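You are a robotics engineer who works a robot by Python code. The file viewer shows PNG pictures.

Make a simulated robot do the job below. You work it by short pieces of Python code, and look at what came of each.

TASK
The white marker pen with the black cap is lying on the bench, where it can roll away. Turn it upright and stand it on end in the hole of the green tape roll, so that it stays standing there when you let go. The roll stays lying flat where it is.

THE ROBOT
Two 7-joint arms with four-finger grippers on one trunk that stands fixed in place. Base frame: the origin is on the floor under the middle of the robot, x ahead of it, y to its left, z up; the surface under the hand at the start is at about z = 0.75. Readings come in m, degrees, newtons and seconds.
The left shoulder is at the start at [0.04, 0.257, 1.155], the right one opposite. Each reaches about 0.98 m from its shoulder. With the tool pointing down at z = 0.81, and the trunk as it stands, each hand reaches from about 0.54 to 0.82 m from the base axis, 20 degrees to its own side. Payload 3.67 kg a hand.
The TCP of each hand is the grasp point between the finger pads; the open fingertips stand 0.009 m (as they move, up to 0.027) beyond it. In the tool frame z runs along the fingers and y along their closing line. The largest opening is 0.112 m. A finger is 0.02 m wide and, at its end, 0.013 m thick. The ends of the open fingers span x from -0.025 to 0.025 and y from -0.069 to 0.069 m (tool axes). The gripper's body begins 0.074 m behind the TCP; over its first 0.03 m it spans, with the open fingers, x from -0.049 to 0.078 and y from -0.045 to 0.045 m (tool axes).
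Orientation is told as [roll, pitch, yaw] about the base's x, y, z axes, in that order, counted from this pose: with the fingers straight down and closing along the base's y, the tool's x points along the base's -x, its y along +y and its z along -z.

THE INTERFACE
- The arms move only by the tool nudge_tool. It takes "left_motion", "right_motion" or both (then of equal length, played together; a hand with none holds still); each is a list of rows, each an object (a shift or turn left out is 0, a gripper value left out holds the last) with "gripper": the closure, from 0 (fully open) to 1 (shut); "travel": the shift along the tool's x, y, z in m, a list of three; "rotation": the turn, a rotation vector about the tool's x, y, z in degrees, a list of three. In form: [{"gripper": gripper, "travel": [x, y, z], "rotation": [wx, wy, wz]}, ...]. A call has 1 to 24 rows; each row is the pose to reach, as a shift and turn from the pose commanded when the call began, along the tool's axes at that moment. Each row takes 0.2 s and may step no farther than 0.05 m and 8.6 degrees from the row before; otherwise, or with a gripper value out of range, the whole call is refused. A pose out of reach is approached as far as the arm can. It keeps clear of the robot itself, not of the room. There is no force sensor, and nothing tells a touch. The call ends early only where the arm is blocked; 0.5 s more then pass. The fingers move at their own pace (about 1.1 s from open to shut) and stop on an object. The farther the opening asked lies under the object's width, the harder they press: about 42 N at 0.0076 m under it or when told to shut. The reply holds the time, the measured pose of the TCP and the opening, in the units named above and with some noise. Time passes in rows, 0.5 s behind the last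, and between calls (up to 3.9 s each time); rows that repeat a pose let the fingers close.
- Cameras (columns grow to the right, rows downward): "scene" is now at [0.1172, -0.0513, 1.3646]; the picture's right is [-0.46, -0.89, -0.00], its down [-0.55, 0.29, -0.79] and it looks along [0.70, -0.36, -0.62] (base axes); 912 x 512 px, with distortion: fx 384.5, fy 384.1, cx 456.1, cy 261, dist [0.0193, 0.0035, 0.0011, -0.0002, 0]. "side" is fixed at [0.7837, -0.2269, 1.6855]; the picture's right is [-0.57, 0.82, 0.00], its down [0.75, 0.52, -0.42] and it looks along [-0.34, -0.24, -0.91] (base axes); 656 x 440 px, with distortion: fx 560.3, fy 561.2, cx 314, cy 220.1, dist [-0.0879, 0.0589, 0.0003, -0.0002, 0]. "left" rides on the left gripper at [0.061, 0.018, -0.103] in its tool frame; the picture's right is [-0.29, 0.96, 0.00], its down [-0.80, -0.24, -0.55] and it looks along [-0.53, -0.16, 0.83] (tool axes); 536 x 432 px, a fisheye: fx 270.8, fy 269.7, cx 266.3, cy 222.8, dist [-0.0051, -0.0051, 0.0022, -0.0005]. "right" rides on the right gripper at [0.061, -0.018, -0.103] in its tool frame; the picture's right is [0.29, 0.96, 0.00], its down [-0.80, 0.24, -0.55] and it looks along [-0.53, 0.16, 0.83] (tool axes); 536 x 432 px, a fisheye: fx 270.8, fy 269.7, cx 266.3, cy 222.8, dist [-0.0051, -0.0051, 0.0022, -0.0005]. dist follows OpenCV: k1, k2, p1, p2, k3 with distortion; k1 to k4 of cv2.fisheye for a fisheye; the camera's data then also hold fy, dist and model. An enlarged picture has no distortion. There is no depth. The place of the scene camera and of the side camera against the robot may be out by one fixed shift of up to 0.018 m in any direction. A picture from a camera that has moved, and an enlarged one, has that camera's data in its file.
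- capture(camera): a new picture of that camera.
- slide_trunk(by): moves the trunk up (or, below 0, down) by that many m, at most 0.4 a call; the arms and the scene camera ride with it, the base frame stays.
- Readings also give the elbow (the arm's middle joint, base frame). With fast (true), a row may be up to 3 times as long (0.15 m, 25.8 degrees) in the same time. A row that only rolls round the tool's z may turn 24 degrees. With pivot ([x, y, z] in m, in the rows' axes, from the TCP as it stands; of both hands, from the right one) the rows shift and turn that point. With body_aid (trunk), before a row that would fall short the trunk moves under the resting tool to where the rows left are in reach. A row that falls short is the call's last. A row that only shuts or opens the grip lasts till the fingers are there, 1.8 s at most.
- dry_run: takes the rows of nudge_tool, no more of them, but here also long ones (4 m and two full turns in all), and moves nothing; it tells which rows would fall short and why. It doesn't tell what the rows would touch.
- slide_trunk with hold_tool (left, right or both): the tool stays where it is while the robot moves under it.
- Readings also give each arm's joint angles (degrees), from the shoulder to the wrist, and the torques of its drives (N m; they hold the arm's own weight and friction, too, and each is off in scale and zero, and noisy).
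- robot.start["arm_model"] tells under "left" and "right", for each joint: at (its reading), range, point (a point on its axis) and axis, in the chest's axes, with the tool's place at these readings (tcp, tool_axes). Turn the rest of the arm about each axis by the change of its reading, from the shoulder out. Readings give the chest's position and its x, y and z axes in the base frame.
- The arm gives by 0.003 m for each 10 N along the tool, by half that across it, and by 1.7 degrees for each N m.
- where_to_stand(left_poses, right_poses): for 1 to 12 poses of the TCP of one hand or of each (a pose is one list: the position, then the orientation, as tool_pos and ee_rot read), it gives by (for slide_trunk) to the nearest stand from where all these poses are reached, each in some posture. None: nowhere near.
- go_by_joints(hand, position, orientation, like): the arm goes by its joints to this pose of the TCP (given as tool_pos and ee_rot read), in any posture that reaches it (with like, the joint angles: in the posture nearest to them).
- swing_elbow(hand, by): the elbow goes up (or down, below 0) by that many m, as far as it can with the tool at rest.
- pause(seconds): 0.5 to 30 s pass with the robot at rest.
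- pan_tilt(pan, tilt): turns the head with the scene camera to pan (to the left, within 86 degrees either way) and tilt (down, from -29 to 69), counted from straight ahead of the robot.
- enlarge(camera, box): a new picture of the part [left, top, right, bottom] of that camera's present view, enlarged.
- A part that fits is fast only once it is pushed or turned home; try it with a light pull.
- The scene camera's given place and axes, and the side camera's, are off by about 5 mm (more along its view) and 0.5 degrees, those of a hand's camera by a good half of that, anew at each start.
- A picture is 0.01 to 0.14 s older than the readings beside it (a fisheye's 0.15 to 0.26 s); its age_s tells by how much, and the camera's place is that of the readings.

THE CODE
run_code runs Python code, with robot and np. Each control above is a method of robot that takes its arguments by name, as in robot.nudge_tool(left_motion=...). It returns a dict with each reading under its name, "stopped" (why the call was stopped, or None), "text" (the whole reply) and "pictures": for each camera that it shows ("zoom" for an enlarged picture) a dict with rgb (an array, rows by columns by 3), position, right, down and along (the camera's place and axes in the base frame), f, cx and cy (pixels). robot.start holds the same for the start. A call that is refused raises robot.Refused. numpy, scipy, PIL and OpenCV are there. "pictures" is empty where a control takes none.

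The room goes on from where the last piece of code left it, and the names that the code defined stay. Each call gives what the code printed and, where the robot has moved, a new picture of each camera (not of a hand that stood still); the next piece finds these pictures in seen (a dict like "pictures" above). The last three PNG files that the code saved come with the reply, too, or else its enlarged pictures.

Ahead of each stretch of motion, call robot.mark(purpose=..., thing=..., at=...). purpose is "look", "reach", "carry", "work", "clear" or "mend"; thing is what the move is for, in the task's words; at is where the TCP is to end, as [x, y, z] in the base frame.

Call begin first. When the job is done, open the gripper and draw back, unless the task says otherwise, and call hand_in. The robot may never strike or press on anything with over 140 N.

Request:
begin()

```text
The code runs in /workdir/runs/start0.
clock: 0.0
left_tool_pos: [0.5012, -0.0783, 1.0518]
left_ee_rot: [0.1, 0.1, 0.1]
left_grip_width: 0.112
left_joint angles: [89.5, 10.9, -73.1, 90.0, -90.7, 106.7, -101.2]
left_joint torques: [22.68, -0.44, 10.5, -3.36, -0.16, 0.19, -0.09]
left_elbow: [0.3921, 0.2928, 1.1618]
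right_tool_pos: [0.4626, -0.5292, 1.0887]
right_ee_rot: [0.1, 0.0, 0.0]
right_grip_width: 0.1121
right_joint angles: [3.6, 106.0, 7.1, 102.5, 107.9, -96.6, 14.0]
right_joint torques: [11.23, 19.63, 12.12, -5.06, -0.45, -0.17, -0.29]
right_elbow: [0.0643, -0.5926, 1.2556]
trunk travel left (down, up): [-0.275, 0.239]
chest position: [0.0044, -0.0034, 1.1549]
chest axes: [[1.0, 0.0002, -0.0041], [-0.0002, 1.0, 0.0024], [0.0041, -0.0024, 1.0]]
head pan, tilt: [-27.7, 38.0]
at 0 s; pictures: scene, right, left, side
```

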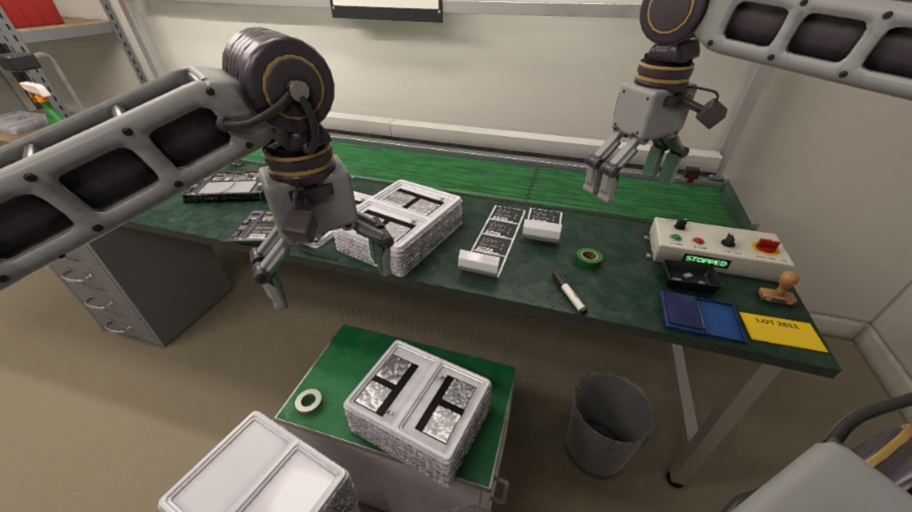

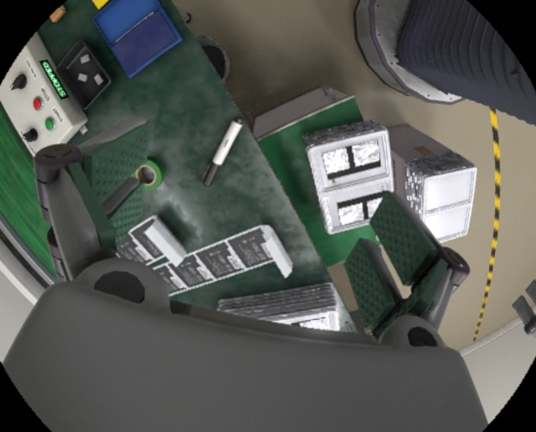

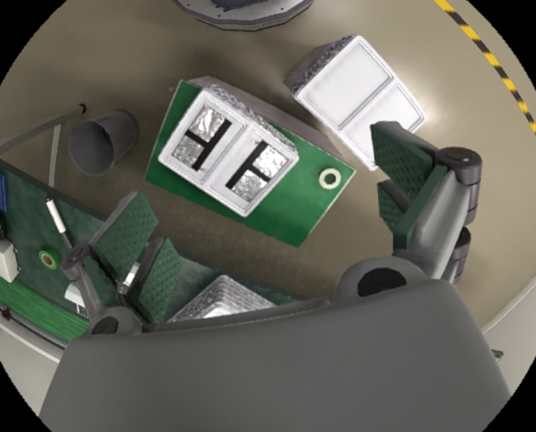

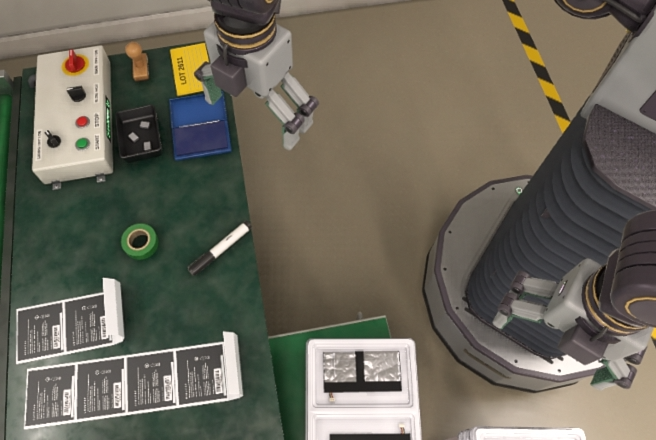

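```python
print(robot.start.keys())
for k,v in robot.start['pictures'].items():
    print(k,{a:b for a,b in v.items() if a!='rgb'})
print(robot.start['arm_model'])
from PIL import Image
z1=robot.enlarge(camera='side',box=[110,190,270,300])
z2=robot.enlarge(camera='scene',box=[530,230,630,330])
z3=robot.enlarge(camera='right',box=[120,100,260,210])
for z in (z1,z2,z3):
    print({a:b for a,b in z['pictures']['zoom'].items() if a!='rgb'}, z['pictures']['zoom']['rgb'].shape)
print(z1['text'])
```

```text
dict_keys(['stopped', 'text', 'clock', 'left_tool_pos', 'left_ee_rot', 'left_grip_width', 'left_joint angles', 'left_joint torques', 'left_elbow', 'right_tool_pos', 'right_ee_rot', 'right_grip_width', 'right_joint angles', 'right_joint torques', 'right_elbow', 'trunk travel left (down, up)', 'chest position', 'chest axes', 'head pan, tilt', 'pictures', 'arm_model'])
scene {'position': array([ 0.1172, -0.0513,  1.3646]), 'right': array([-4.647e-01, -8.855e-01, -2.000e-04]), 'down': array([-0.5481,  0.2877, -0.7854]), 'along': array([ 0.6955, -0.3648, -0.619 ]), 'f': 384.5, 'cx': 456.1, 'cy': 261.0, 'fy': 384.1, 'dist': array([ 0.0193,  0.0035,  0.0011, -0.0002,  0.    ]), 'model': 'radial', 'age_s': 0.039}
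right {'position': array([ 0.4014, -0.5476,  1.1895]), 'right': array([-2.897e-01,  9.571e-01,  2.000e-04]), 'down': array([0.7971, 0.2411, 0.5535]), 'along': array([ 0.5297,  0.1605, -0.8328]), 'f': 270.8, 'cx': 266.3, 'cy': 222.8, 'fy': 269.7, 'dist': array([-0.0051, -0.0051,  0.0022, -0.0005]), 'model': 'fisheye', 'age_s': 0.226}
left {'position': array([ 0.4403, -0.061 ,  1.1546]), 'right': array([0.288 , 0.9577, 0.001 ]), 'down': array([ 0.7985, -0.2407,  0.5518]), 'along': array([ 0.5287, -0.1582, -0.8339]), 'f': 270.8, 'cx': 266.3, 'cy': 222.8, 'fy': 269.7, 'dist': array([-0.0051, -0.0051,  0.0022, -0.0005]), 'model': 'fisheye', 'age_s': 0.212}
side {'position': array([ 0.7837, -0.2269,  1.6855]), 'right': array([-0.5669,  0.8238,  0.    ]), 'down': array([ 0.7488,  0.5153, -0.4169]), 'along': array([-0.3434, -0.2363, -0.909 ]), 'f': 560.3, 'cx': 314.0, 'cy': 220.1, 'fy': 561.2, 'dist': array([-0.0879,  0.0589,  0.0003, -0.0002,  0.    ]), 'model': 'radial', 'age_s': 0.025}
{'left': {'at': [89.48, 10.94, -73.11, 89.97, -90.71, 106.68, -101.16], 'range': [[-66.0, 170.0], [-23.0, 147.0], [-147.0, 147.0], [2.0, 144.0], [-164.0, 164.0], [-115.0, 115.0], [-172.0, 172.0]], 'point': [[0.0352, 0.1838, 0.0006], [0.0352, 0.2593, 0.0005], [0.1387, 0.2793, -0.0001], [0.3862, 0.2956, 0.008], [0.4414, 0.1817, 0.0452], [0.4913, -0.0733, 0.1244], [0.4916, -0.0735, 0.0694]], 'axis': [[0.0, -1.0, 0.0024], [0.0049, 0.0024, 1.0], [-0.9818, -0.1897, 0.0053], [0.0504, -0.2875, -0.9565], [-0.1834, 0.9387, -0.2918], [0.981, 0.1937, 0.0064], [-0.0072, 0.0037, 1.0]], 'slides': [False, False, False, False, False, False, False], 'tcp': [0.4928, -0.0741, -0.0971], 'tool_axes': [[-1.0, -0.0001, -0.0072], [-0.0001, 1.0, -0.0037], [0.0072, -0.0037, -1.0]]}, 'right': {'at': [3.56, 105.98, 7.15, 102.53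, 107.9, -96.56, 14.04], 'range': [[-66.0, 170.0], [-23.0, 147.0], [-147.0, 147.0], [2.0, 144.0], [-164.0, 164.0], [-115.0, 115.0], [-172.0, 172.0]], 'point': [[0.0352, -0.1783, 0.0015], [0.0352, -0.2538, 0.0017], [0.0333, -0.3551, 0.0309], [0.0606, -0.5903, 0.105], [0.19, -0.5894, 0.1304], [0.4515, -0.5236, 0.1632], [0.4519, -0.5238, 0.1082]], 'axis': [[0.0, -1.0, 0.0024], [-0.9978, -0.0001, -0.0662], [-0.0182, -0.9607, 0.277], [-0.1873, 0.2754, 0.9429], [0.9627, 0.2423, 0.1205], [0.2434, -0.9699, 0.0056], [0.0075, -0.0039, -1.0]], 'slides': [False, False, False, False, False, False, False], 'tcp': [0.4532, -0.5245, -0.0583], 'tool_axes': [[-1.0, -0.0008, -0.0075], [-0.0007, 1.0, -0.0039], [0.0075, -0.0039, -1.0]]}}
{'position': array([ 0.7837, -0.2269,  1.6855]), 'right': array([-0.5669,  0.8238,  0.    ]), 'down': array([ 0.7488,  0.5153, -0.4169]), 'along': array([-0.3434, -0.2363, -0.909 ]), 'f': 2236.7, 'cx': 827.9, 'cy': 121.4, 'age_s': 0.025} (444, 656, 3)
{'position': array([ 0.1172, -0.0513,  1.3646]), 'right': array([-4.647e-01, -8.855e-01, -2.000e-04]), 'down': array([-0.5481,  0.2877, -0.7854]), 'along': array([ 0.6955, -0.3648, -0.619 ]), 'f': 1976.2, 'cx': -179.1, 'cy': 159.3, 'age_s': 0.039} (514, 912, 3)
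{'position': array([ 0.4014, -0.5476,  1.1895]), 'right': array([-2.897e-01,  9.571e-01,  2.000e-04]), 'down': array([0.7971, 0.2411, 0.5535]), 'along': array([ 0.5297,  0.1605, -0.8328]), 'f': 847.2, 'cx': 555.4, 'cy': 522.1, 'age_s': 0.226} (536, 536, 3)
3.99 times; it has an f, cx and cy of its own
at 0 s; pictures: 002_zoom.png, 003_zoom.png, 004_zoom.png
```

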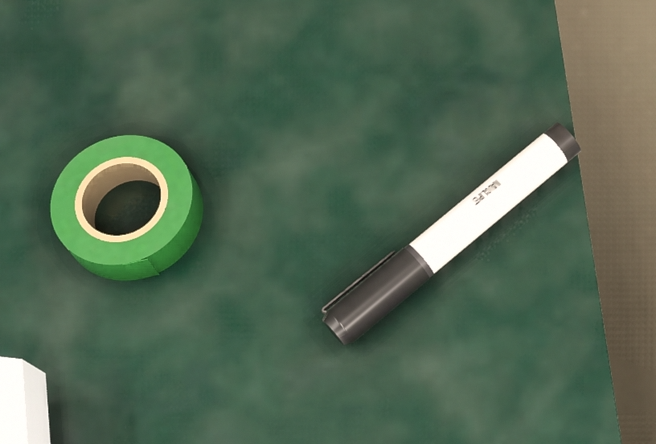

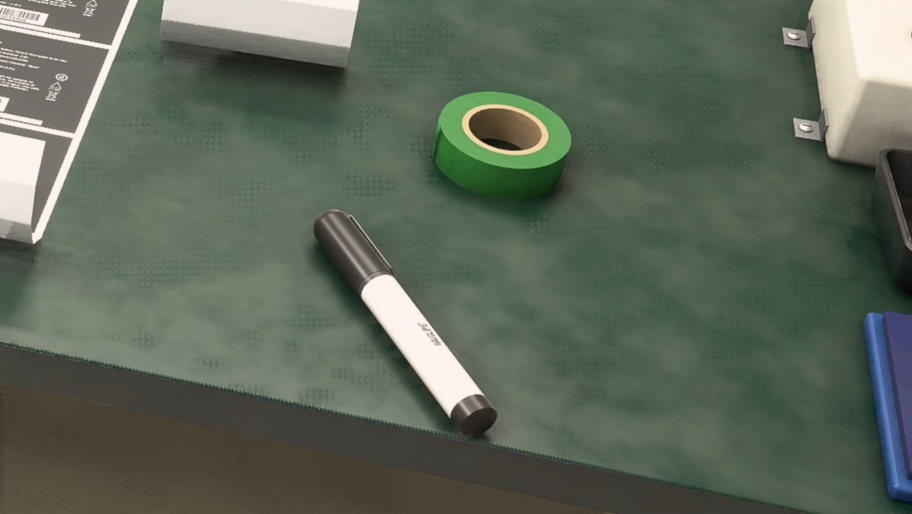

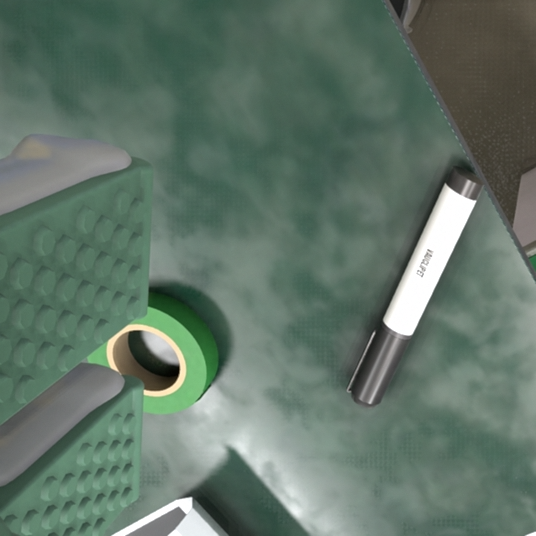

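```python
import cv2
from scipy.spatial.transform import Rotation as Rot
np.set_printoptions(precision=4,suppress=True)
S,C,H=[z['pictures']['zoom'] for z in (z1,z2,z3)]
def ray(p,u,v):
    if 'dist' in p and p.get('model'):
        K=np.array([[p['f'],0,p['cx']],[0,p.get('fy',p['f']),p['cy']],[0,0,1.]])
        pts=np.array([[[u,v]]],float)
        if p['model']=='fisheye': x,y=cv2.fisheye.undistortPoints(pts,K,np.array(p['dist']))[0,0]
        else: x,y=cv2.undistortPoints(pts,K,np.array(p['dist']))[0,0]
    else:
        x=(u-p['cx'])/p['f'];y=(v-p['cy'])/p['f']
    d=p['right']*x+p['down']*y+p['along'];return np.array(p['position']),d/np.linalg.norm(d)
def onz(p,u,v,z):
    o,d=ray(p,u,v);return o+d*(z-o[2])/d[2]
def tri(obs):
    A=np.zeros((3,3));b=np.zeros(3);R=[ray(*o) for o in obs]
    for o,d in R:
        M=np.eye(3)-np.outer(d,d);A+=M;b+=M@o
    x=np.linalg.solve(A,b)
    return x,np.array([np.linalg.norm(np.cross(x-o,d)) for o,d in R])
def proj(p,X):
    X=np.array(X)-p['position'];c=np.array([X@p['right'],X@p['down'],X@p['along']])
    if 'dist' in p and p.get('model'):
        K=np.array([[p['f'],0,p['cx']],[0,p.get('fy',p['f']),p['cy']],[0,0,1.]])
        if p['model']=='fisheye': return cv2.fisheye.projectPoints(c.reshape(1,1,3),np.zeros(3),np.zeros(3),K,np.array(p['dist']))[0].ravel()
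        return cv2.projectPoints(c.reshape(1,1,3),np.zeros(3),np.zeros(3),K,np.array(p['dist']))[0].ravel()
    return np.array([p['cx']+p['f']*c[0]/c[2],p['cy']+p['f']*c[1]/c[2]])
pts={'roll':[(S,121,199),(C,505,129.5),(H,146,359)],
 'tail':[(S,570,138),(C,479,421),(H,467,177)],
 'cap':[(S,332,331),(C,327,220),(H,365,398)],
 'joint':[(S,421,260),(C,378,289),(H,398,327)]}
for k,o in pts.items():
    print(k,tri(o),tri(o[:2]),tri([o[0],o[2]]),tri(o[1:]))
    for z in (0.76,0.77): print('   ',z,[onz(*a,z) for a in o])
```

```text
roll (array([ 0.6422, -0.7058,  0.7682]), array([0.0049, 0.0071, 0.0081])) (array([ 0.6453, -0.7034,  0.7741]), array([0.0039, 0.0039])) (array([ 0.6435, -0.7115,  0.7495]), array([0.0007, 0.0007])) (array([ 0.629 , -0.696 ,  0.7854]), array([0.0053, 0.0053]))
    0.76 [array([ 0.6451, -0.7067,  0.76  ]), array([ 0.6578, -0.724 ,  0.76  ]), array([ 0.6374, -0.7069,  0.76  ])]
    0.77 [array([ 0.6466, -0.7016,  0.77  ]), array([ 0.6488, -0.7129,  0.77  ]), array([ 0.6319, -0.7032,  0.77  ])]
tail (array([ 0.5028, -0.5626,  0.7623]), array([0.006 , 0.0053, 0.0063])) (array([ 0.5062, -0.5617,  0.7649]), array([0.0045, 0.0045])) (array([ 0.5014, -0.5645,  0.7424]), array([0.0012, 0.0012])) (array([ 0.497 , -0.5609,  0.7729]), array([0.0033, 0.0033]))
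    0.76 [array([ 0.5072, -0.5592,  0.76  ]), array([ 0.5087, -0.571 ,  0.76  ]), array([ 0.4969, -0.5629,  0.76  ])]
    0.77 [array([ 0.5102, -0.5556,  0.77  ]), array([ 0.5022, -0.5624,  0.77  ]), array([ 0.4946, -0.5625,  0.77  ])]
cap (array([ 0.6353, -0.5911,  0.7602]), array([0.0048, 0.0068, 0.0084])) (array([ 0.6388, -0.59  ,  0.7654]), array([0.0035, 0.0035])) (array([ 0.6363, -0.5935,  0.7426]), array([0.0021, 0.0021])) (array([ 0.6248, -0.5867,  0.7736]), array([0.0056, 0.0056]))
    0.76 [array([ 0.6397, -0.5887,  0.76  ]), array([ 0.6433, -0.5991,  0.76  ]), array([ 0.6261, -0.5899,  0.76  ])]
    0.77 [array([ 0.6412, -0.5848,  0.77  ]), array([ 0.6346, -0.59  ,  0.77  ]), array([ 0.6208, -0.5889,  0.77  ])]
joint (array([ 0.5875, -0.5807,  0.7605]), array([0.0052, 0.0059, 0.0069])) (array([ 0.5907, -0.5798,  0.7643]), array([0.0039, 0.0039])) (array([ 0.5879, -0.5826,  0.7435]), array([0.0013, 0.0013])) (array([ 0.5793, -0.5777,  0.7723]), array([0.0042, 0.0042]))
    0.76 [array([ 0.5918, -0.5776,  0.76  ]), array([ 0.5937, -0.5882,  0.76  ]), array([ 0.5803, -0.5802,  0.76  ])]
    0.77 [array([ 0.5938, -0.5738,  0.77  ]), array([ 0.5858, -0.5793,  0.77  ]), array([ 0.5761, -0.5794,  0.77  ])]
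at 0 s; pictures: none, as the robot has not moved
```

```python
za=robot.enlarge(camera='side',box=[175,212,265,282])
zb=robot.enlarge(camera='left',box=[20,180,110,290])
zc=robot.enlarge(camera='scene',box=[570,110,730,210])
for z in (za,zb,zc):
    print({a:b for a,b in z['pictures']['zoom'].items() if a!='rgb'}, z['pictures']['zoom']['rgb'].shape)
```

```text
{'position': array([ 0.7837, -0.2269,  1.6855]), 'right': array([-0.5669,  0.8238,  0.    ]), 'down': array([ 0.7488,  0.5153, -0.4169]), 'along': array([-0.3434, -0.2363, -0.909 ]), 'f': 3538.1, 'cx': 924.2, 'cy': 51.1, 'age_s': 0.025} (444, 656, 3)
{'position': array([ 0.4403, -0.061 ,  1.1546]), 'right': array([0.288 , 0.9577, 0.001 ]), 'down': array([ 0.7985, -0.2407,  0.5518]), 'along': array([ 0.5287, -0.1582, -0.8339]), 'f': 770.7, 'cx': 1039.4, 'cy': 214.2, 'age_s': 0.212} (536, 536, 3)
{'position': array([ 0.1172, -0.0513,  1.3646]), 'right': array([-0.4647, -0.8855, -0.0002]), 'down': array([-0.5481,  0.2877, -0.7854]), 'along': array([ 0.6955, -0.3648, -0.619 ]), 'f': 1976.2, 'cx': -532.4, 'cy': 774.5, 'age_s': 0.039} (514, 912, 3)
at 0 s; pictures: 005_zoom.png, 006_zoom.png, 007_zoom.png
```

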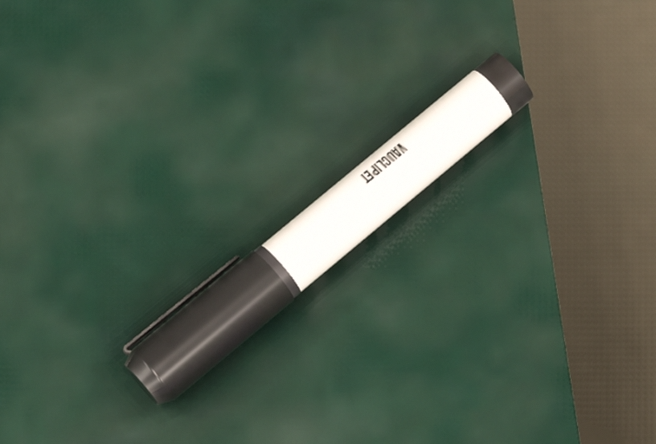

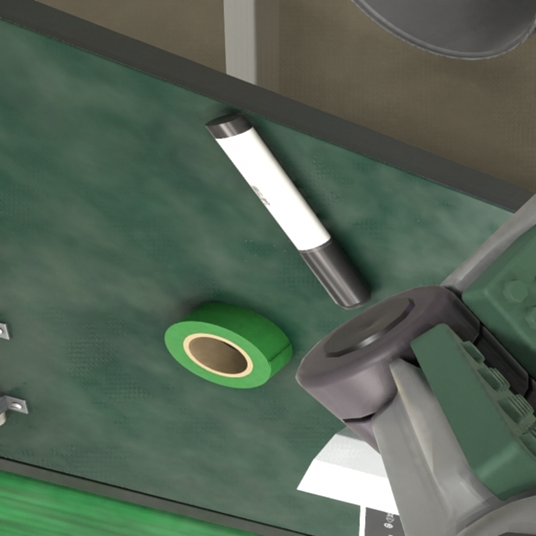

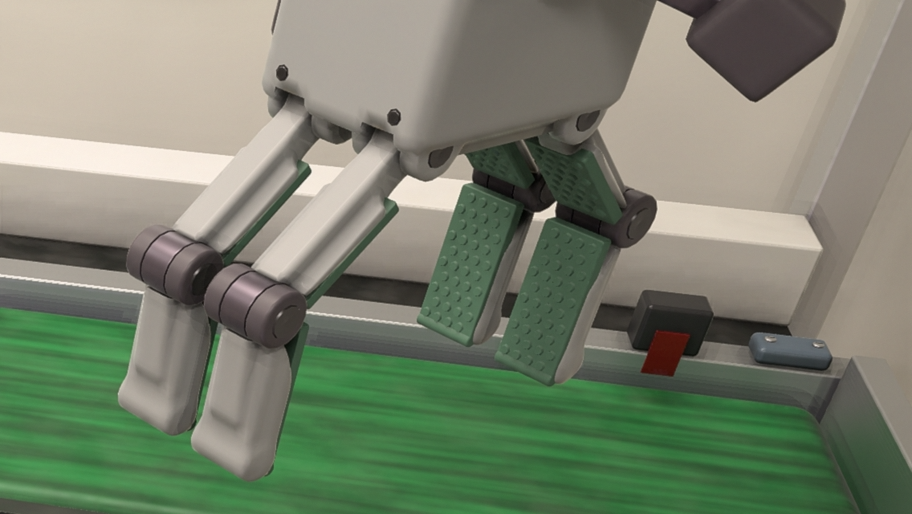

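```python
L=zb['pictures']['zoom']; C2=zc['pictures']['zoom']; S2=za['pictures']['zoom']
print('roll',tri([(H,146,359),(L,218,355)]))
print('tail',tri([(H,467,177),(L,224,119)]))
print('joint',tri([(H,398,327),(L,315,245)]))
print('cap',tri([(H,365,398),(L,356,300)]))
R0=np.diag([-1.,1,-1])
def Rtool(rpy): return Rot.from_euler('xyz',rpy,degrees=True).as_matrix()@R0
def rpy(R): return Rot.from_matrix(R@R0.T).as_euler('xyz',degrees=True)
p0=np.array(robot.start['right_tool_pos']);Rr=Rtool(robot.start['right_ee_rot'])
for x in(-.025,-.005,.005,.025):
    for y in (-.056,.056):
        print(x,y,proj(C2,p0+Rr@[x,y,.009]))
def frame(az,pitch):
    # pitch 0: fingers down; + : fingers lean to azimuth az ; camera on the -az side
    return Rtool([0,-pitch,az])
print(frame(0,60))
az=-12
for th in (15,20,25,30,35):
    Rg=frame(az,-th)
    Rp=frame(-30,90-th)
    poses=[list(np.r_[[.57,-.578,.785],rpy(Rg)]),list(np.r_[[.57,-.578,.86],rpy(Rg)]),list(np.r_[[.62,-.69,.87],rpy(Rp)]),list(np.r_[[.62,-.69,.82],rpy(Rp)])]
    print(th,robot.where_to_stand(right_poses=poses)['text'])
```

```text
roll (array([ 0.6332, -0.7038,  0.7685]), array([0.0004, 0.0004]))
tail (array([ 0.4963, -0.5629,  0.7579]), array([0.001, 0.001]))
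joint (array([ 0.581 , -0.5803,  0.7593]), array([0.0003, 0.0003]))
cap (array([ 0.6259, -0.5899,  0.7593]), array([0.0004, 0.0004]))
-0.025 -0.056 [412.6197 357.1971]
-0.025 0.056 [145.074  435.9199]
-0.005 -0.056 [463.869  382.9883]
-0.005 0.056 [193.4979 465.4607]
0.005 -0.056 [490.3731 396.3265]
0.005 0.056 [218.601  480.7747]
0.025 -0.056 [545.2433 423.9399]
0.025 0.056 [270.7012 512.5582]
[[-0.5    0.     0.866]
 [ 0.     1.     0.   ]
 [-0.866  0.    -0.5  ]]
15 by: -0.1
20 by: -0.1
25 by: -0.1
30 by: None
35 by: None
at 0 s; pictures: scene, side
```

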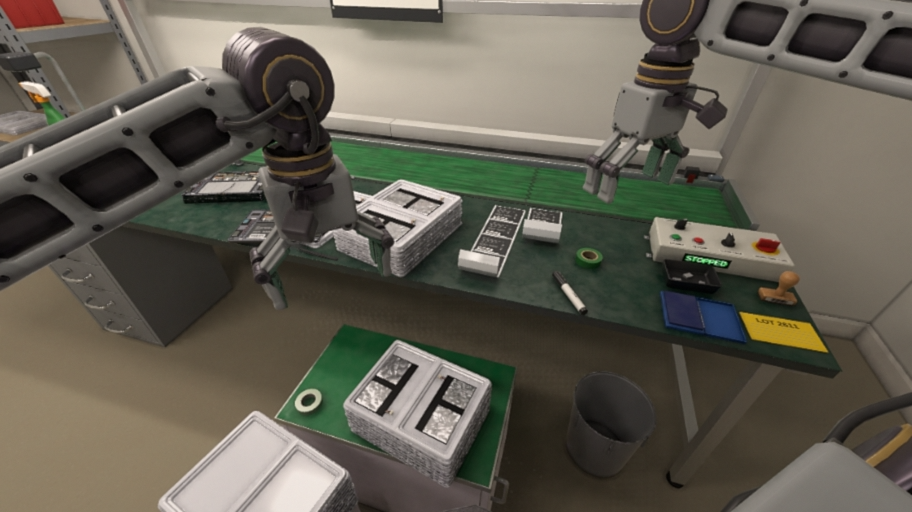

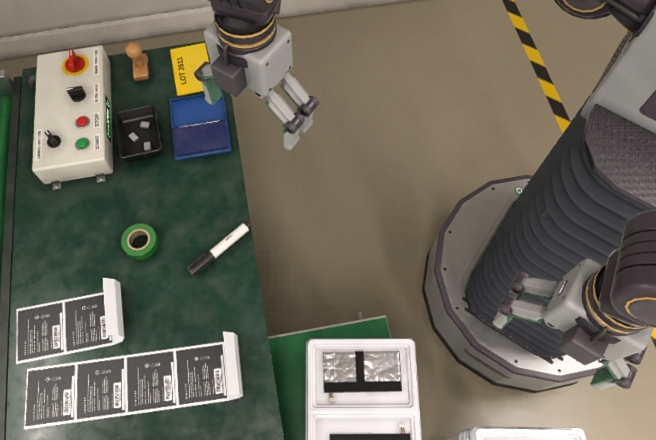

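```python
from scipy.optimize import least_squares
AM=robot.start['arm_model']['right']
cp0=np.array(robot.start['chest position']);cA=np.array(robot.start['chest axes']).T
lo,hi=np.array(AM['range']).T
def fk(q,cp=cp0,all=False):
    R=np.eye(3);t=np.zeros(3);P=[]
    for i in range(7):
        a=np.array(AM['axis'][i]);a/=np.linalg.norm(a);p=np.array(AM['point'][i])
        P.append(cp+cA@(R@p+t))
        Ri=Rot.from_rotvec(a*np.radians(q[i]-AM['at'][i])).as_matrix()
        t=t+R@(p-Ri@p);R=R@Ri
    r=(cp+cA@(R@np.array(AM['tcp'])+t),cA@R@np.array(AM['tool_axes']).T)
    return r+(P,) if all else r
print(fk(AM['at']))
def ik(p,R,q0,dz=0,w=2e-4):
    cp=cp0+[0,0,dz]
    def f(q):
        pp,RR=fk(q,cp)
        return np.r_[(pp-p)*10,Rot.from_matrix(RR@R.T).as_rotvec()*2,w*(q-q0)]
    s=least_squares(f,np.clip(q0,lo+1,hi-1),bounds=(lo,hi))
    return s.x,np.linalg.norm(s.fun[:3])/10,np.degrees(np.linalg.norm(s.fun[3:6])/2)
q0=np.array(AM['at'])
for dz in (0,-.05,-.1,-.15,-.2):
  for th in (15,20,25):
    q,e,er=ik(np.array([.565,-.577,.782]),frame(-12,-th),q0,dz)
    q2,e2,er2=ik(np.array([.61,-.69,.82]),frame(-30,90-th),q,dz)
    print(dz,th,q.round(),round(e,4),round(er,1),'|',q2.round(),round(e2,4),round(er2,1),fk(q2,cp0+[0,0,dz],1)[2][3])
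```

```text
(array([ 0.4575, -0.5277,  1.0935]), array([[-1.    , -0.0009,  0.0034],
       [-0.001 ,  1.    , -0.0015],
       [-0.0034, -0.0015, -1.    ]]))
0 15 [  46.   51.  -35.   58.   61. -105.    6.] 0.0 0.0 | [  1.  20.  29.  90.  11. -26.   5.] 0.0 0.0 [ 0.0763 -0.3903  0.8311]
0 20 [  51.   48.  -38.   51.   59. -109.    4.] 0.0 0.0 | [  1.  23.  27.  91.  11. -33.  10.] 0.0 0.0 [ 0.0737 -0.4105  0.8398]
0 25 [  56.   44.  -41.   42.   58. -111.    0.] 0.0 0.0 | [  1.  26.  25.  92.  13. -39.  11.] 0.0 0.0 [ 0.0762 -0.4261  0.8481]
-0.05 15 [  48.   53.  -34.   62.   62. -110.    8.] 0.0 0.0 | [ 20.  87. -50.  96. -19. -39. 117.] 0.0 0.0 [ 0.0749 -0.6067  1.0715]
-0.05 20 [  53.   50.  -37.   55.   60. -114.    5.] 0.0 0.0 | [ 27.  88. -54.  96.  -8. -36. 109.] 0.0 0.0 [ 0.0743 -0.6074  1.0795]
-0.05 25 [  59.   48.  -47.   47.   64. -115.    3.] 0.0 0.0 | [ 37.  89. -63.  96.   4. -34.  98.] 0.0 0.0 [ 0.0743 -0.6078  1.0849]
-0.1 15 [-60. 129.  24.  64. 130. -80.   5.] 0.0 0.0 | [ -8.  45.  20. 100.   6. -36.  40.] 0.0 0.0 [ 0.036  -0.5114  0.8111]
-0.1 20 [-64. 132.  26.  57. 133. -85.   2.] 0.0 0.0 | [-12.  56.  16. 100.  11. -39.  49.] 0.0 0.0 [ 0.0316 -0.5529  0.8634]
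-0.1 25 [-66. 144.   6.  50. 154. -87.  -7.] 0.0002 0.0 | [-15.  67.  14.  99.  18. -41.  56.] 0.0 0.0 [ 0.0355 -0.5832  0.9208]
-0.15 15 [-54. 129.  24.  65. 129. -84.   5.] 0.0 0.0 | [-12.  55.  20. 103.   9. -40.  49.] 0.0 0.0 [ 0.0306 -0.5516  0.8115]
-0.15 20 [-59. 132.  25.  59. 132. -90.   3.] 0.0 0.0 | [-18.  67.  19. 102.  16. -42.  57.] 0.0 0.0 [ 0.0296 -0.5841  0.8731]
-0.15 25 [-64. 135.  26.  52. 135. -96.   0.] 0.0 0.0 | [-38.  81.  31. 102.  24. -40.  68.] 0.0 0.0 [ 0.0384 -0.6071  0.9595]
-0.2 15 [-49. 130.  23.  64. 129. -89.   5.] 0.0 0.0 | [-17.  65.  23. 105.  14. -42.  54.] 0.0 0.0 [ 0.0289 -0.5805  0.8147]
-0.2 20 [-54. 132.  24.  58. 132. -94.   3.] 0.0 0.0 | [-28.  75.  29. 104.  22. -43.  60.] 0.0 0.0 [ 0.0297 -0.6008  0.876 ]
-0.2 25 [ -59.  135.   26.   52.  134. -100.    0.] 0.0 0.0 | [-38.  80.  38. 103.  31. -44.  59.] 0.0 0.0 [ 0.0358 -0.607   0.9091]
at 0 s; pictures: none, as the robot has not moved
```

```python
from scipy.spatial.transform import Slerp
cmd=[p0.copy(),Rr.copy()]
def row(p,R,g=None,base=None):
    bp,bR=base or cmd
    r={'travel':[float(v) for v in bR.T@(np.array(p)-bp)],'rotation':[float(v) for v in Rot.from_matrix(bR.T@R).as_rotvec(degrees=True)]}
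    if g is not None:r['gripper']=float(g)
    return r
def slerp(Ra,Rb,s): return Ra@Rot.from_rotvec(Rot.from_matrix(Ra.T@Rb).as_rotvec()*s).as_matrix()
def ease(s): return s*s*(3-2*s)
tail=np.array([.4963,-.5629,.7587]);cap=np.array([.6259,-.5899,.7587]);roll=np.array([.6332,-.7038,.769])
a=(cap-tail)/np.linalg.norm(cap-tail);az=np.degrees(np.arctan2(a[1],a[0]));print(az,np.linalg.norm(cap-tail))
for th in (22,25):
    Rg=frame(az,-th)
    corner=tail+a*0.080;corner[2]=0.752
    pg=corner-Rg@[-.025,0,.027]
    Rp=frame(-30,90-th)
    pin=Rg.T@(tail-pg)
    pp=np.r_[roll[:2],.75]-Rp@pin
    rows=[row(pg+[0,0,.07],Rg),row(pg,Rg),row(pg+[0,0,.04],Rg),row((pg+pp)/2+[0,0,.08],slerp(Rg,Rp,.5)),row(pp+[0,0,.045],Rp),row(pp,Rp)]
    print(th,pg,pp,pin);print(robot.dry_run(right_motion=rows)['text'])
```

```text
-11.768288932020655 0.13238262725901764
22 [ 0.5618 -0.5766  0.7864] [ 0.6092 -0.69    0.8169] [0.0517 0.     0.0508]
right hand would fall short: row 2, 3, 6 (row 2: joint 1, 2 at its end (1 is at the shoulder); short by 0.052 m and 0.0 degrees; another posture of the arm reaches the last pose; with body_aid the robot looks for a place from which the rows are in reach)
25 [ 0.5636 -0.5769  0.787 ] [ 0.6087 -0.6896  0.8188] [ 0.0503 -0.      0.0547]
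right hand would fall short: row 1, 2, 3 (row 1: joint 1 at its end (1 is at the shoulder); short by 0.005 m and 1.0 degrees; another posture of the arm reaches the last pose; with body_aid the robot looks for a place from which the rows are in reach)
at 0 s; pictures: scene, side
```

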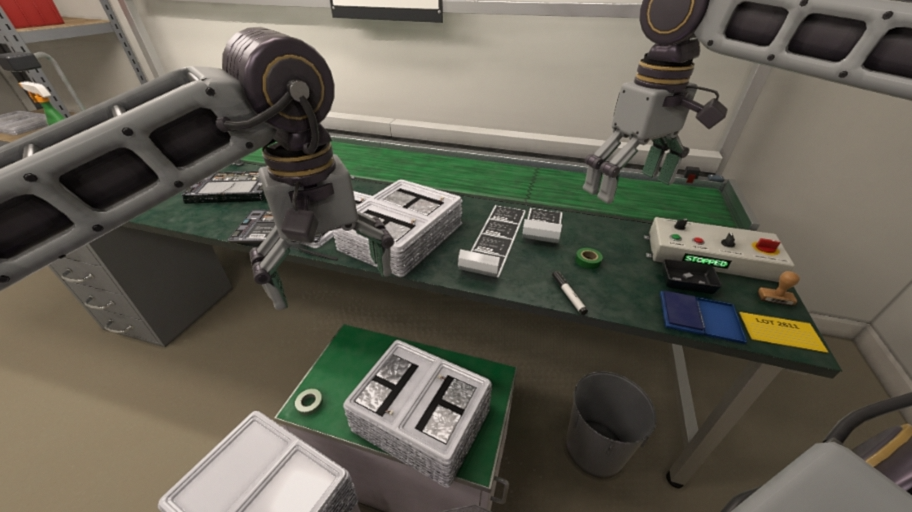

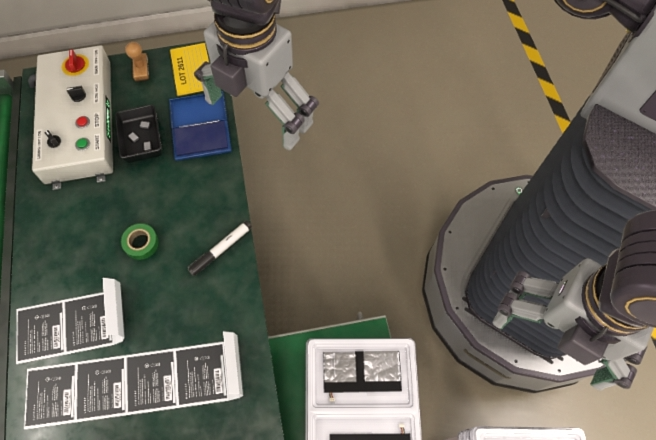

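```python
P0=robot.start['pictures']
print('cart tray',tri([(P0['side'],361,372),(P0['scene'],447,407),(P0['left'],197,143)]))
def sim(way,q,dz,n=8):
    p,R=fk(q,cp0+[0,0,dz])
    for (pb,Rb) in way:
        for s in np.linspace(0,1,n+1)[1:]:
            q,e,er=ik(p+(pb-p)*s,slerp(R,Rb,s),q,dz,w=1e-3)
        p,R=pb,Rb
        print('   ',q.round(),round(e,4),round(er,1),fk(q,cp0+[0,0,dz],1)[2][3])
th=23
Rg=frame(az,-th);corner=tail+a*0.080;corner[2]=0.752
pg=corner-Rg@[-.025,0,.027];pin=Rg.T@(tail-pg)
for dz in (-.12,-.16,-.2):
  for azp in (-25,):
    Rp=frame(azp,90-th);pp=np.r_[roll[:2],.75]-Rp@pin
    way=[(pg+[0,0,.06],Rg),(pg,Rg),(pg+[0,0,.04],Rg),((pg+pp)/2+[0,0,.07],slerp(Rg,Rp,.5)),(pp+[0,0,.045],Rp),(pp,Rp),(pp-Rp[:,2]*.1,Rp)]
    print(dz,azp);sim(way,q0,dz)
```

```text
cart tray (array([ 0.5682, -0.2633,  0.5376]), array([0.0086, 0.0006, 0.0082]))
-0.12 -25
    [-58. 134.  25.  56. 133. -96.   2.] 0.0001 0.0 [ 0.2687 -0.5021  1.1459]
    [-64. 134.  25.  55. 134. -91.   1.] 0.0 0.0 [ 0.2797 -0.5015  1.121 ]
    [-60. 134.  25.  56. 133. -94.   1.] 0.0 0.0 [ 0.2721 -0.5023  1.138 ]
    [-20. 111.   9.  89.  99. -59.  24.] 0.0001 0.0 [ 0.1155 -0.5829  1.1485]
    [ 21. 101. -41. 102.  17. -28.  91.] 0.0001 0.1 [ 0.0466 -0.6065  1.0861]
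    [ 22.  97. -44. 100.   8. -28.  97.] 0.0 0.0 [ 0.0545 -0.6089  1.0614]
    [ 29. 114. -57. 119.   1. -31. 114.] 0.0 0.0 [-0.0028 -0.5884  1.1502]
-0.16 -25
    [ -54.  134.   25.   55.  133. -100.    1.] 0.0001 0.0 [ 0.2638 -0.4997  1.1204]
    [-60. 134.  25.  56. 133. -94.   1.] 0.0 0.0 [ 0.2722 -0.5021  1.0983]
    [-56. 134.  25.  55. 133. -98.   1.] 0.0 0.0 [ 0.2662 -0.5009  1.1134]
    [-17. 112.  10.  88. 100. -63.  23.] 0.0 0.0 [ 0.1112 -0.5808  1.117 ]
    [ 25. 103. -40. 103.  26. -28.  82.] 0.0001 0.1 [ 0.0378 -0.6044  1.0592]
    [ 26.  99. -45. 102.  17. -28.  89.] 0.0 0.0 [ 0.0452 -0.6076  1.0375]
    [ 34. 117. -56. 120.  11. -30. 104.] 0.0 0.0 [-0.0208 -0.5829  1.1176]
-0.2 -25
    [ -52.  135.   25.   53.  133. -104.    1.] 0.0001 0.0 [ 0.2609 -0.4954  1.0933]
    [-56. 134.  24.  55. 133. -98.   1.] 0.0 0.0 [ 0.2663 -0.5007  1.0736]
    [ -53.  135.   24.   54.  133. -102.    1.] 0.0 0.0 [ 0.2623 -0.4976  1.087 ]
    [-16. 113.  12.  86. 102. -67.  21.] 0.0 0.0 [ 0.1095 -0.5769  1.088 ]
    [ 27. 105. -38. 103.  36. -29.  74.] 0.0001 0.1 [ 0.0308 -0.602   1.0307]
    [ 28. 102. -43. 103.  26. -29.  82.] 0.0 0.0 [ 0.037  -0.6057  1.0114]
    [ 37. 119. -54. 120.  22. -29.  94.] 0.0 0.0 [-0.0346 -0.5767  1.086 ]
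at 0 s; pictures: none, as the robot has not moved
```

```python
robot.mark(purpose='reach',thing='white marker pen',at=[float(v) for v in pg])
r=robot.slide_trunk(by=-0.18);print(r['text'])
cmd=[np.array(r['right_tool_pos']),Rtool(r['right_ee_rot'])]
Rp=frame(-25,90-th);pp=np.r_[roll[:2],.75]-Rp@pin
way=[(pg+[0,0,.06],Rg),(pg,Rg),(pg+[0,0,.04],Rg),((pg+pp)/2+[0,0,.07],slerp(Rg,Rp,.5)),(pp+[0,0,.045],Rp),(pp,Rp),(pp-Rp[:,2]*.1,Rp)]
print(robot.dry_run(right_motion=[row(*w) for w in way])['text'])
```

```text
clock: 2.7
left_tool_pos: [0.502, -0.0789, 0.872]
left_ee_rot: [0.1, 0.1, 0.1]
left_grip_width: 0.112
left_joint angles: [89.5, 10.8, -73.1, 89.7, -90.7, 106.8, -101.3]
left_joint torques: [22.59, 0.49, 10.14, -3.08, -0.17, -0.01, -0.22]
left_elbow: [0.3924, 0.2943, 0.9824]
right_tool_pos: [0.4612, -0.5285, 0.9084]
right_ee_rot: [0.2, 0.1, 0.0]
right_grip_width: 0.1121
right_joint angles: [3.4, 106.0, 7.3, 102.4, 108.0, -96.6, 14.0]
right_joint torques: [10.45, 19.17, 12.17, -5.11, -0.52, -0.08, -0.31]
right_elbow: [0.0683, -0.5943, 1.0753]
trunk travel left (down, up): [-0.095, 0.419]
chest position: [0.0028, -0.0023, 0.9737]
chest axes: [[1.0, 0.0, -0.0039], [0.0, 1.0, 0.0023], [0.0039, -0.0023, 1.0]]
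head pan, tilt: [-27.7, 38.0]
every row is in reach
at 3 s; pictures: scene, right, left, side
```

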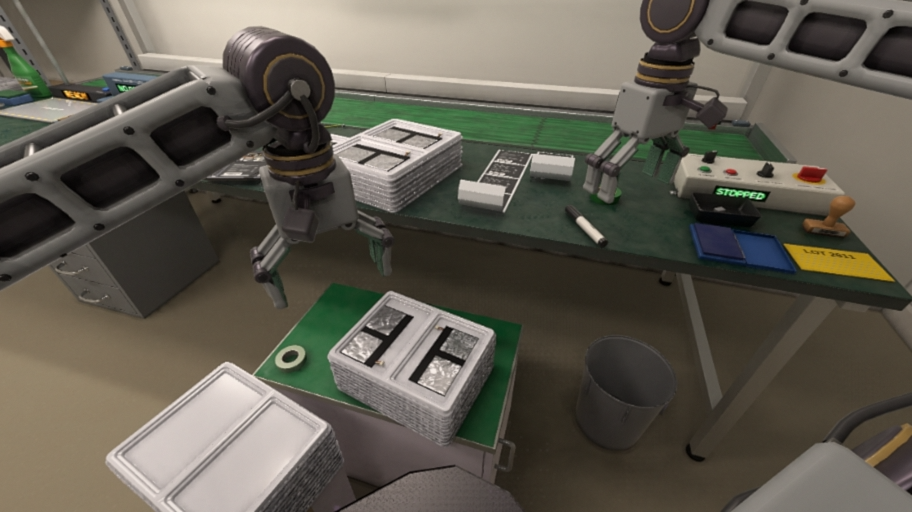

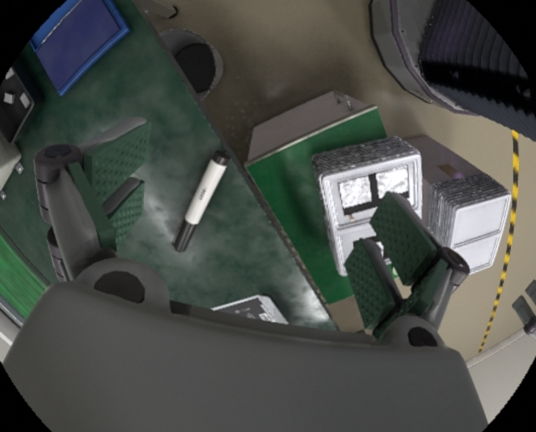

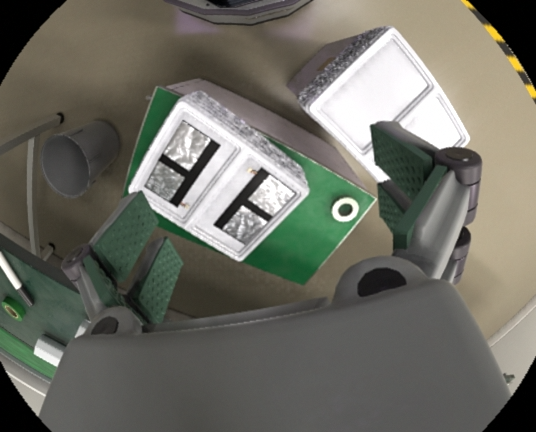

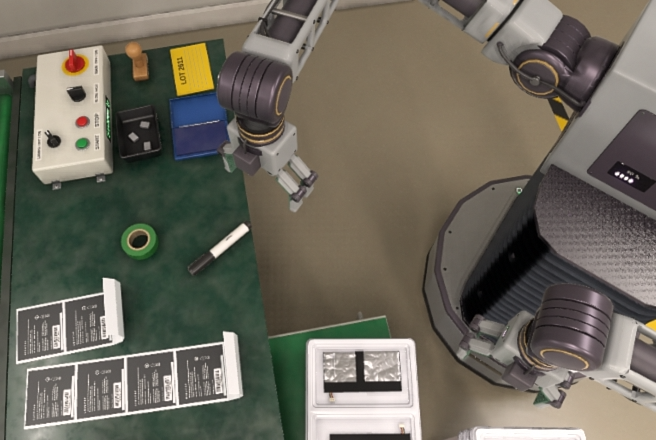

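```python
zs=robot.enlarge(camera='side',box=[190,90,350,220])['pictures']['zoom']
zc2=robot.enlarge(camera='scene',box=[570,50,770,210])['pictures']['zoom']
H2=robot.enlarge(camera='right',box=[145,140,265,260])['pictures']['zoom']
for X in ([.061,-.018,-.103],[0,0,-.074],[0,0,0],[.078,-.018,-.103],[-.049,0,-.09]):
    W=cmd[0]+cmd[1]@X;print(X,proj(zs,W),proj(zc2,W))
print([proj(H2,x) for x in (tail,cap)])
```

```text
[0.061, -0.018, -0.103] [371.2431  48.3041] [557.98   262.3334]
[0, 0, -0.074] [325.9875 203.9639] [377.9491 291.3295]
[0, 0, 0] [338.1358 288.1421] [330.5546 444.8696]
[0.078, -0.018, -0.103] [394.1551  21.7924] [598.2412 276.2715]
[-0.049, 0, -0.09] [253.0307 266.6835] [301.9349 221.3498]
[array([363.2163,  88.6782]), array([186.9946, 469.8624])]
at 3 s; pictures: 020_zoom.png, 021_zoom.png, 022_zoom.png
```

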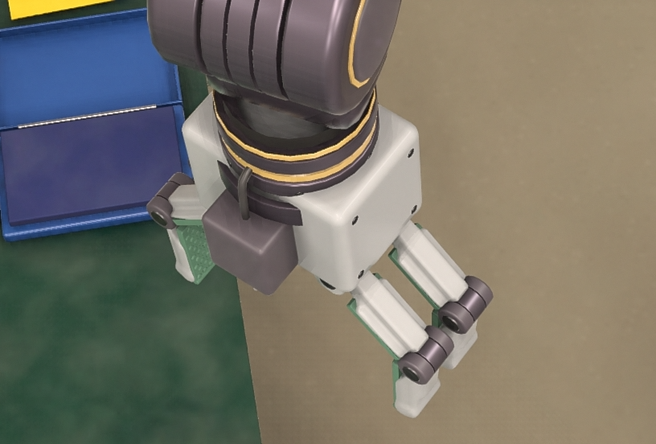

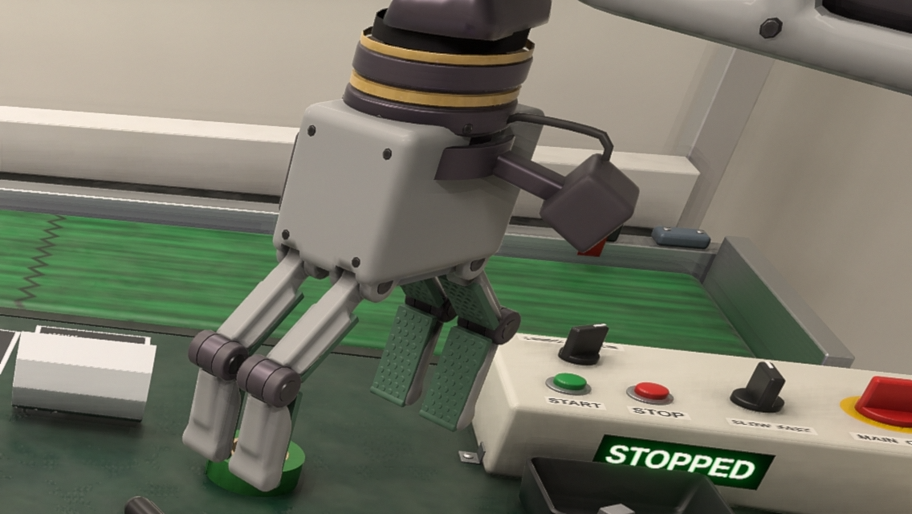

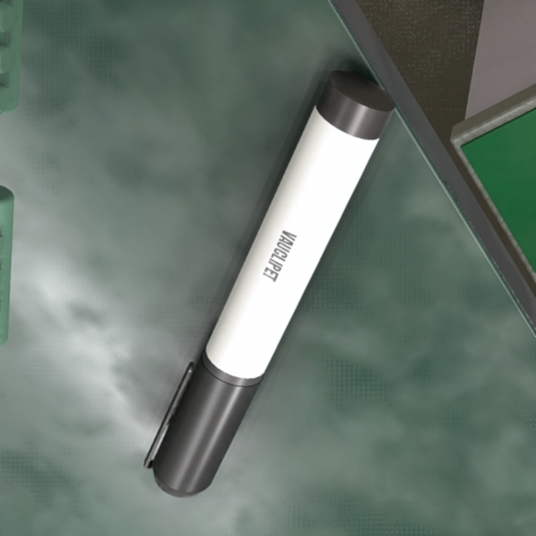

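```python
def play(poses,grips=None,**kw):
    global cmd,last
    rows=[row(p,R,None if grips is None else grips[i]) for i,(p,R) in enumerate(poses)]
    last=robot.nudge_tool(right_motion=rows,**kw)
    cmd=[np.array(poses[-1][0]),poses[-1][1].copy()]
    print(last['text']);print('aim',cmd[0],rpy(cmd[1]))
    return last
def bez(P,s):
    P=[np.array(p) for p in P]
    while len(P)>1:P=[P[i]*(1-s)+P[i+1]*s for i in range(len(P)-1)]
    return P[0]
def meas(r): return np.array(r['right_tool_pos']),Rtool(r['right_ee_rot'])
pre=pg+[0,0,.045]
ss=[ease(s) for s in np.linspace(0,1,9)[1:]]
poses=[(bez([cmd[0],pre+[-.01,.004,.05],pre],s),slerp(cmd[1],Rg,s)) for s in ss]
robot.mark(purpose='reach',thing='white marker pen',at=[float(v) for v in pg])
r=play(poses,[.6*min(1,(i+1)/6) for i in range(8)])
```

```text
clock: 5.6
left_tool_pos: [0.5018, -0.0793, 0.8702]
left_ee_rot: [0.1, 0.1, 0.1]
left_grip_width: 0.112
left_joint angles: [89.4, 10.8, -73.1, 89.9, -90.8, 106.7, -101.1]
left_joint torques: [22.99, -1.18, 11.83, -3.26, -0.23, 0.08, -0.13]
left_elbow: [0.3924, 0.2943, 0.9824]
right_tool_pos: [0.5617, -0.5772, 0.831]
right_ee_rot: [-0.2, 22.9, -11.6]
right_grip_width: 0.0448
right_joint angles: [-50.6, 136.1, 18.3, 56.7, 136.8, -98.4, 0.3]
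right_joint torques: [20.66, 12.16, 6.98, -9.64, -0.38, -0.85, -0.29]
right_elbow: [0.2605, -0.4956, 1.1184]
right joints allow a turn about the tool's z of: [180.0, -180.0]
trunk travel left (down, up): [-0.095, 0.419]
chest position: [0.0041, -0.0019, 0.9743]
chest axes: [[1.0, 0.0, -0.005], [0.0, 1.0, 0.0022], [0.005, -0.0022, 1.0]]
head pan, tilt: [-27.7, 38.0]
aim [ 0.5624 -0.5767  0.8316] [  0.      23.     -11.7683]
at 6 s; pictures: scene, right, side
```

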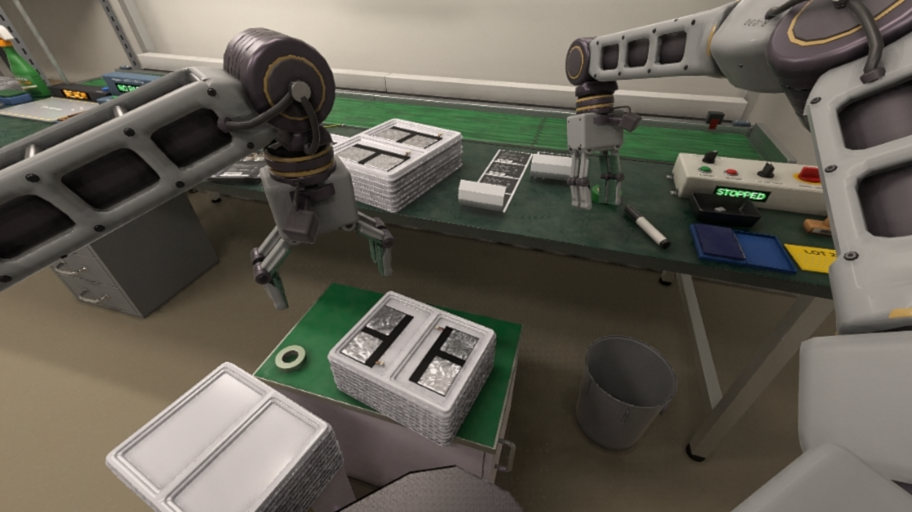

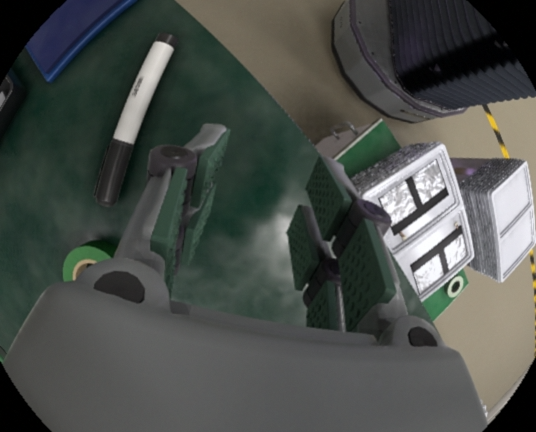

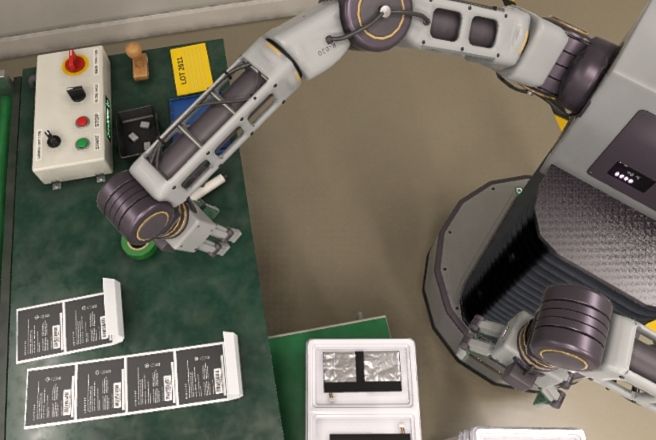

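```python
A1=seen['right']
c1=robot.capture(camera='right');print(c1['text'])
A2=c1['pictures']['right']
print(np.abs(A1['rgb'].astype(int)-A2['rgb'])[20:220,80:190].mean(), np.abs(A1['rgb'].astype(int)-r['pictures']['right']['rgb'])[20:220,80:190].mean() if 'right' in r['pictures'] else None)
H3=robot.enlarge(camera='right',box=[50,20,230,220])['pictures']['zoom']
C3=robot.enlarge(camera='scene',box=[560,160,720,260])['pictures']['zoom']
S3=robot.enlarge(camera='side',box=[110,140,270,280])['pictures']['zoom']
```

```text
taken
13.997621212121212 None
at 6 s; pictures: 026_zoom.png, 027_zoom.png, 028_zoom.png
```

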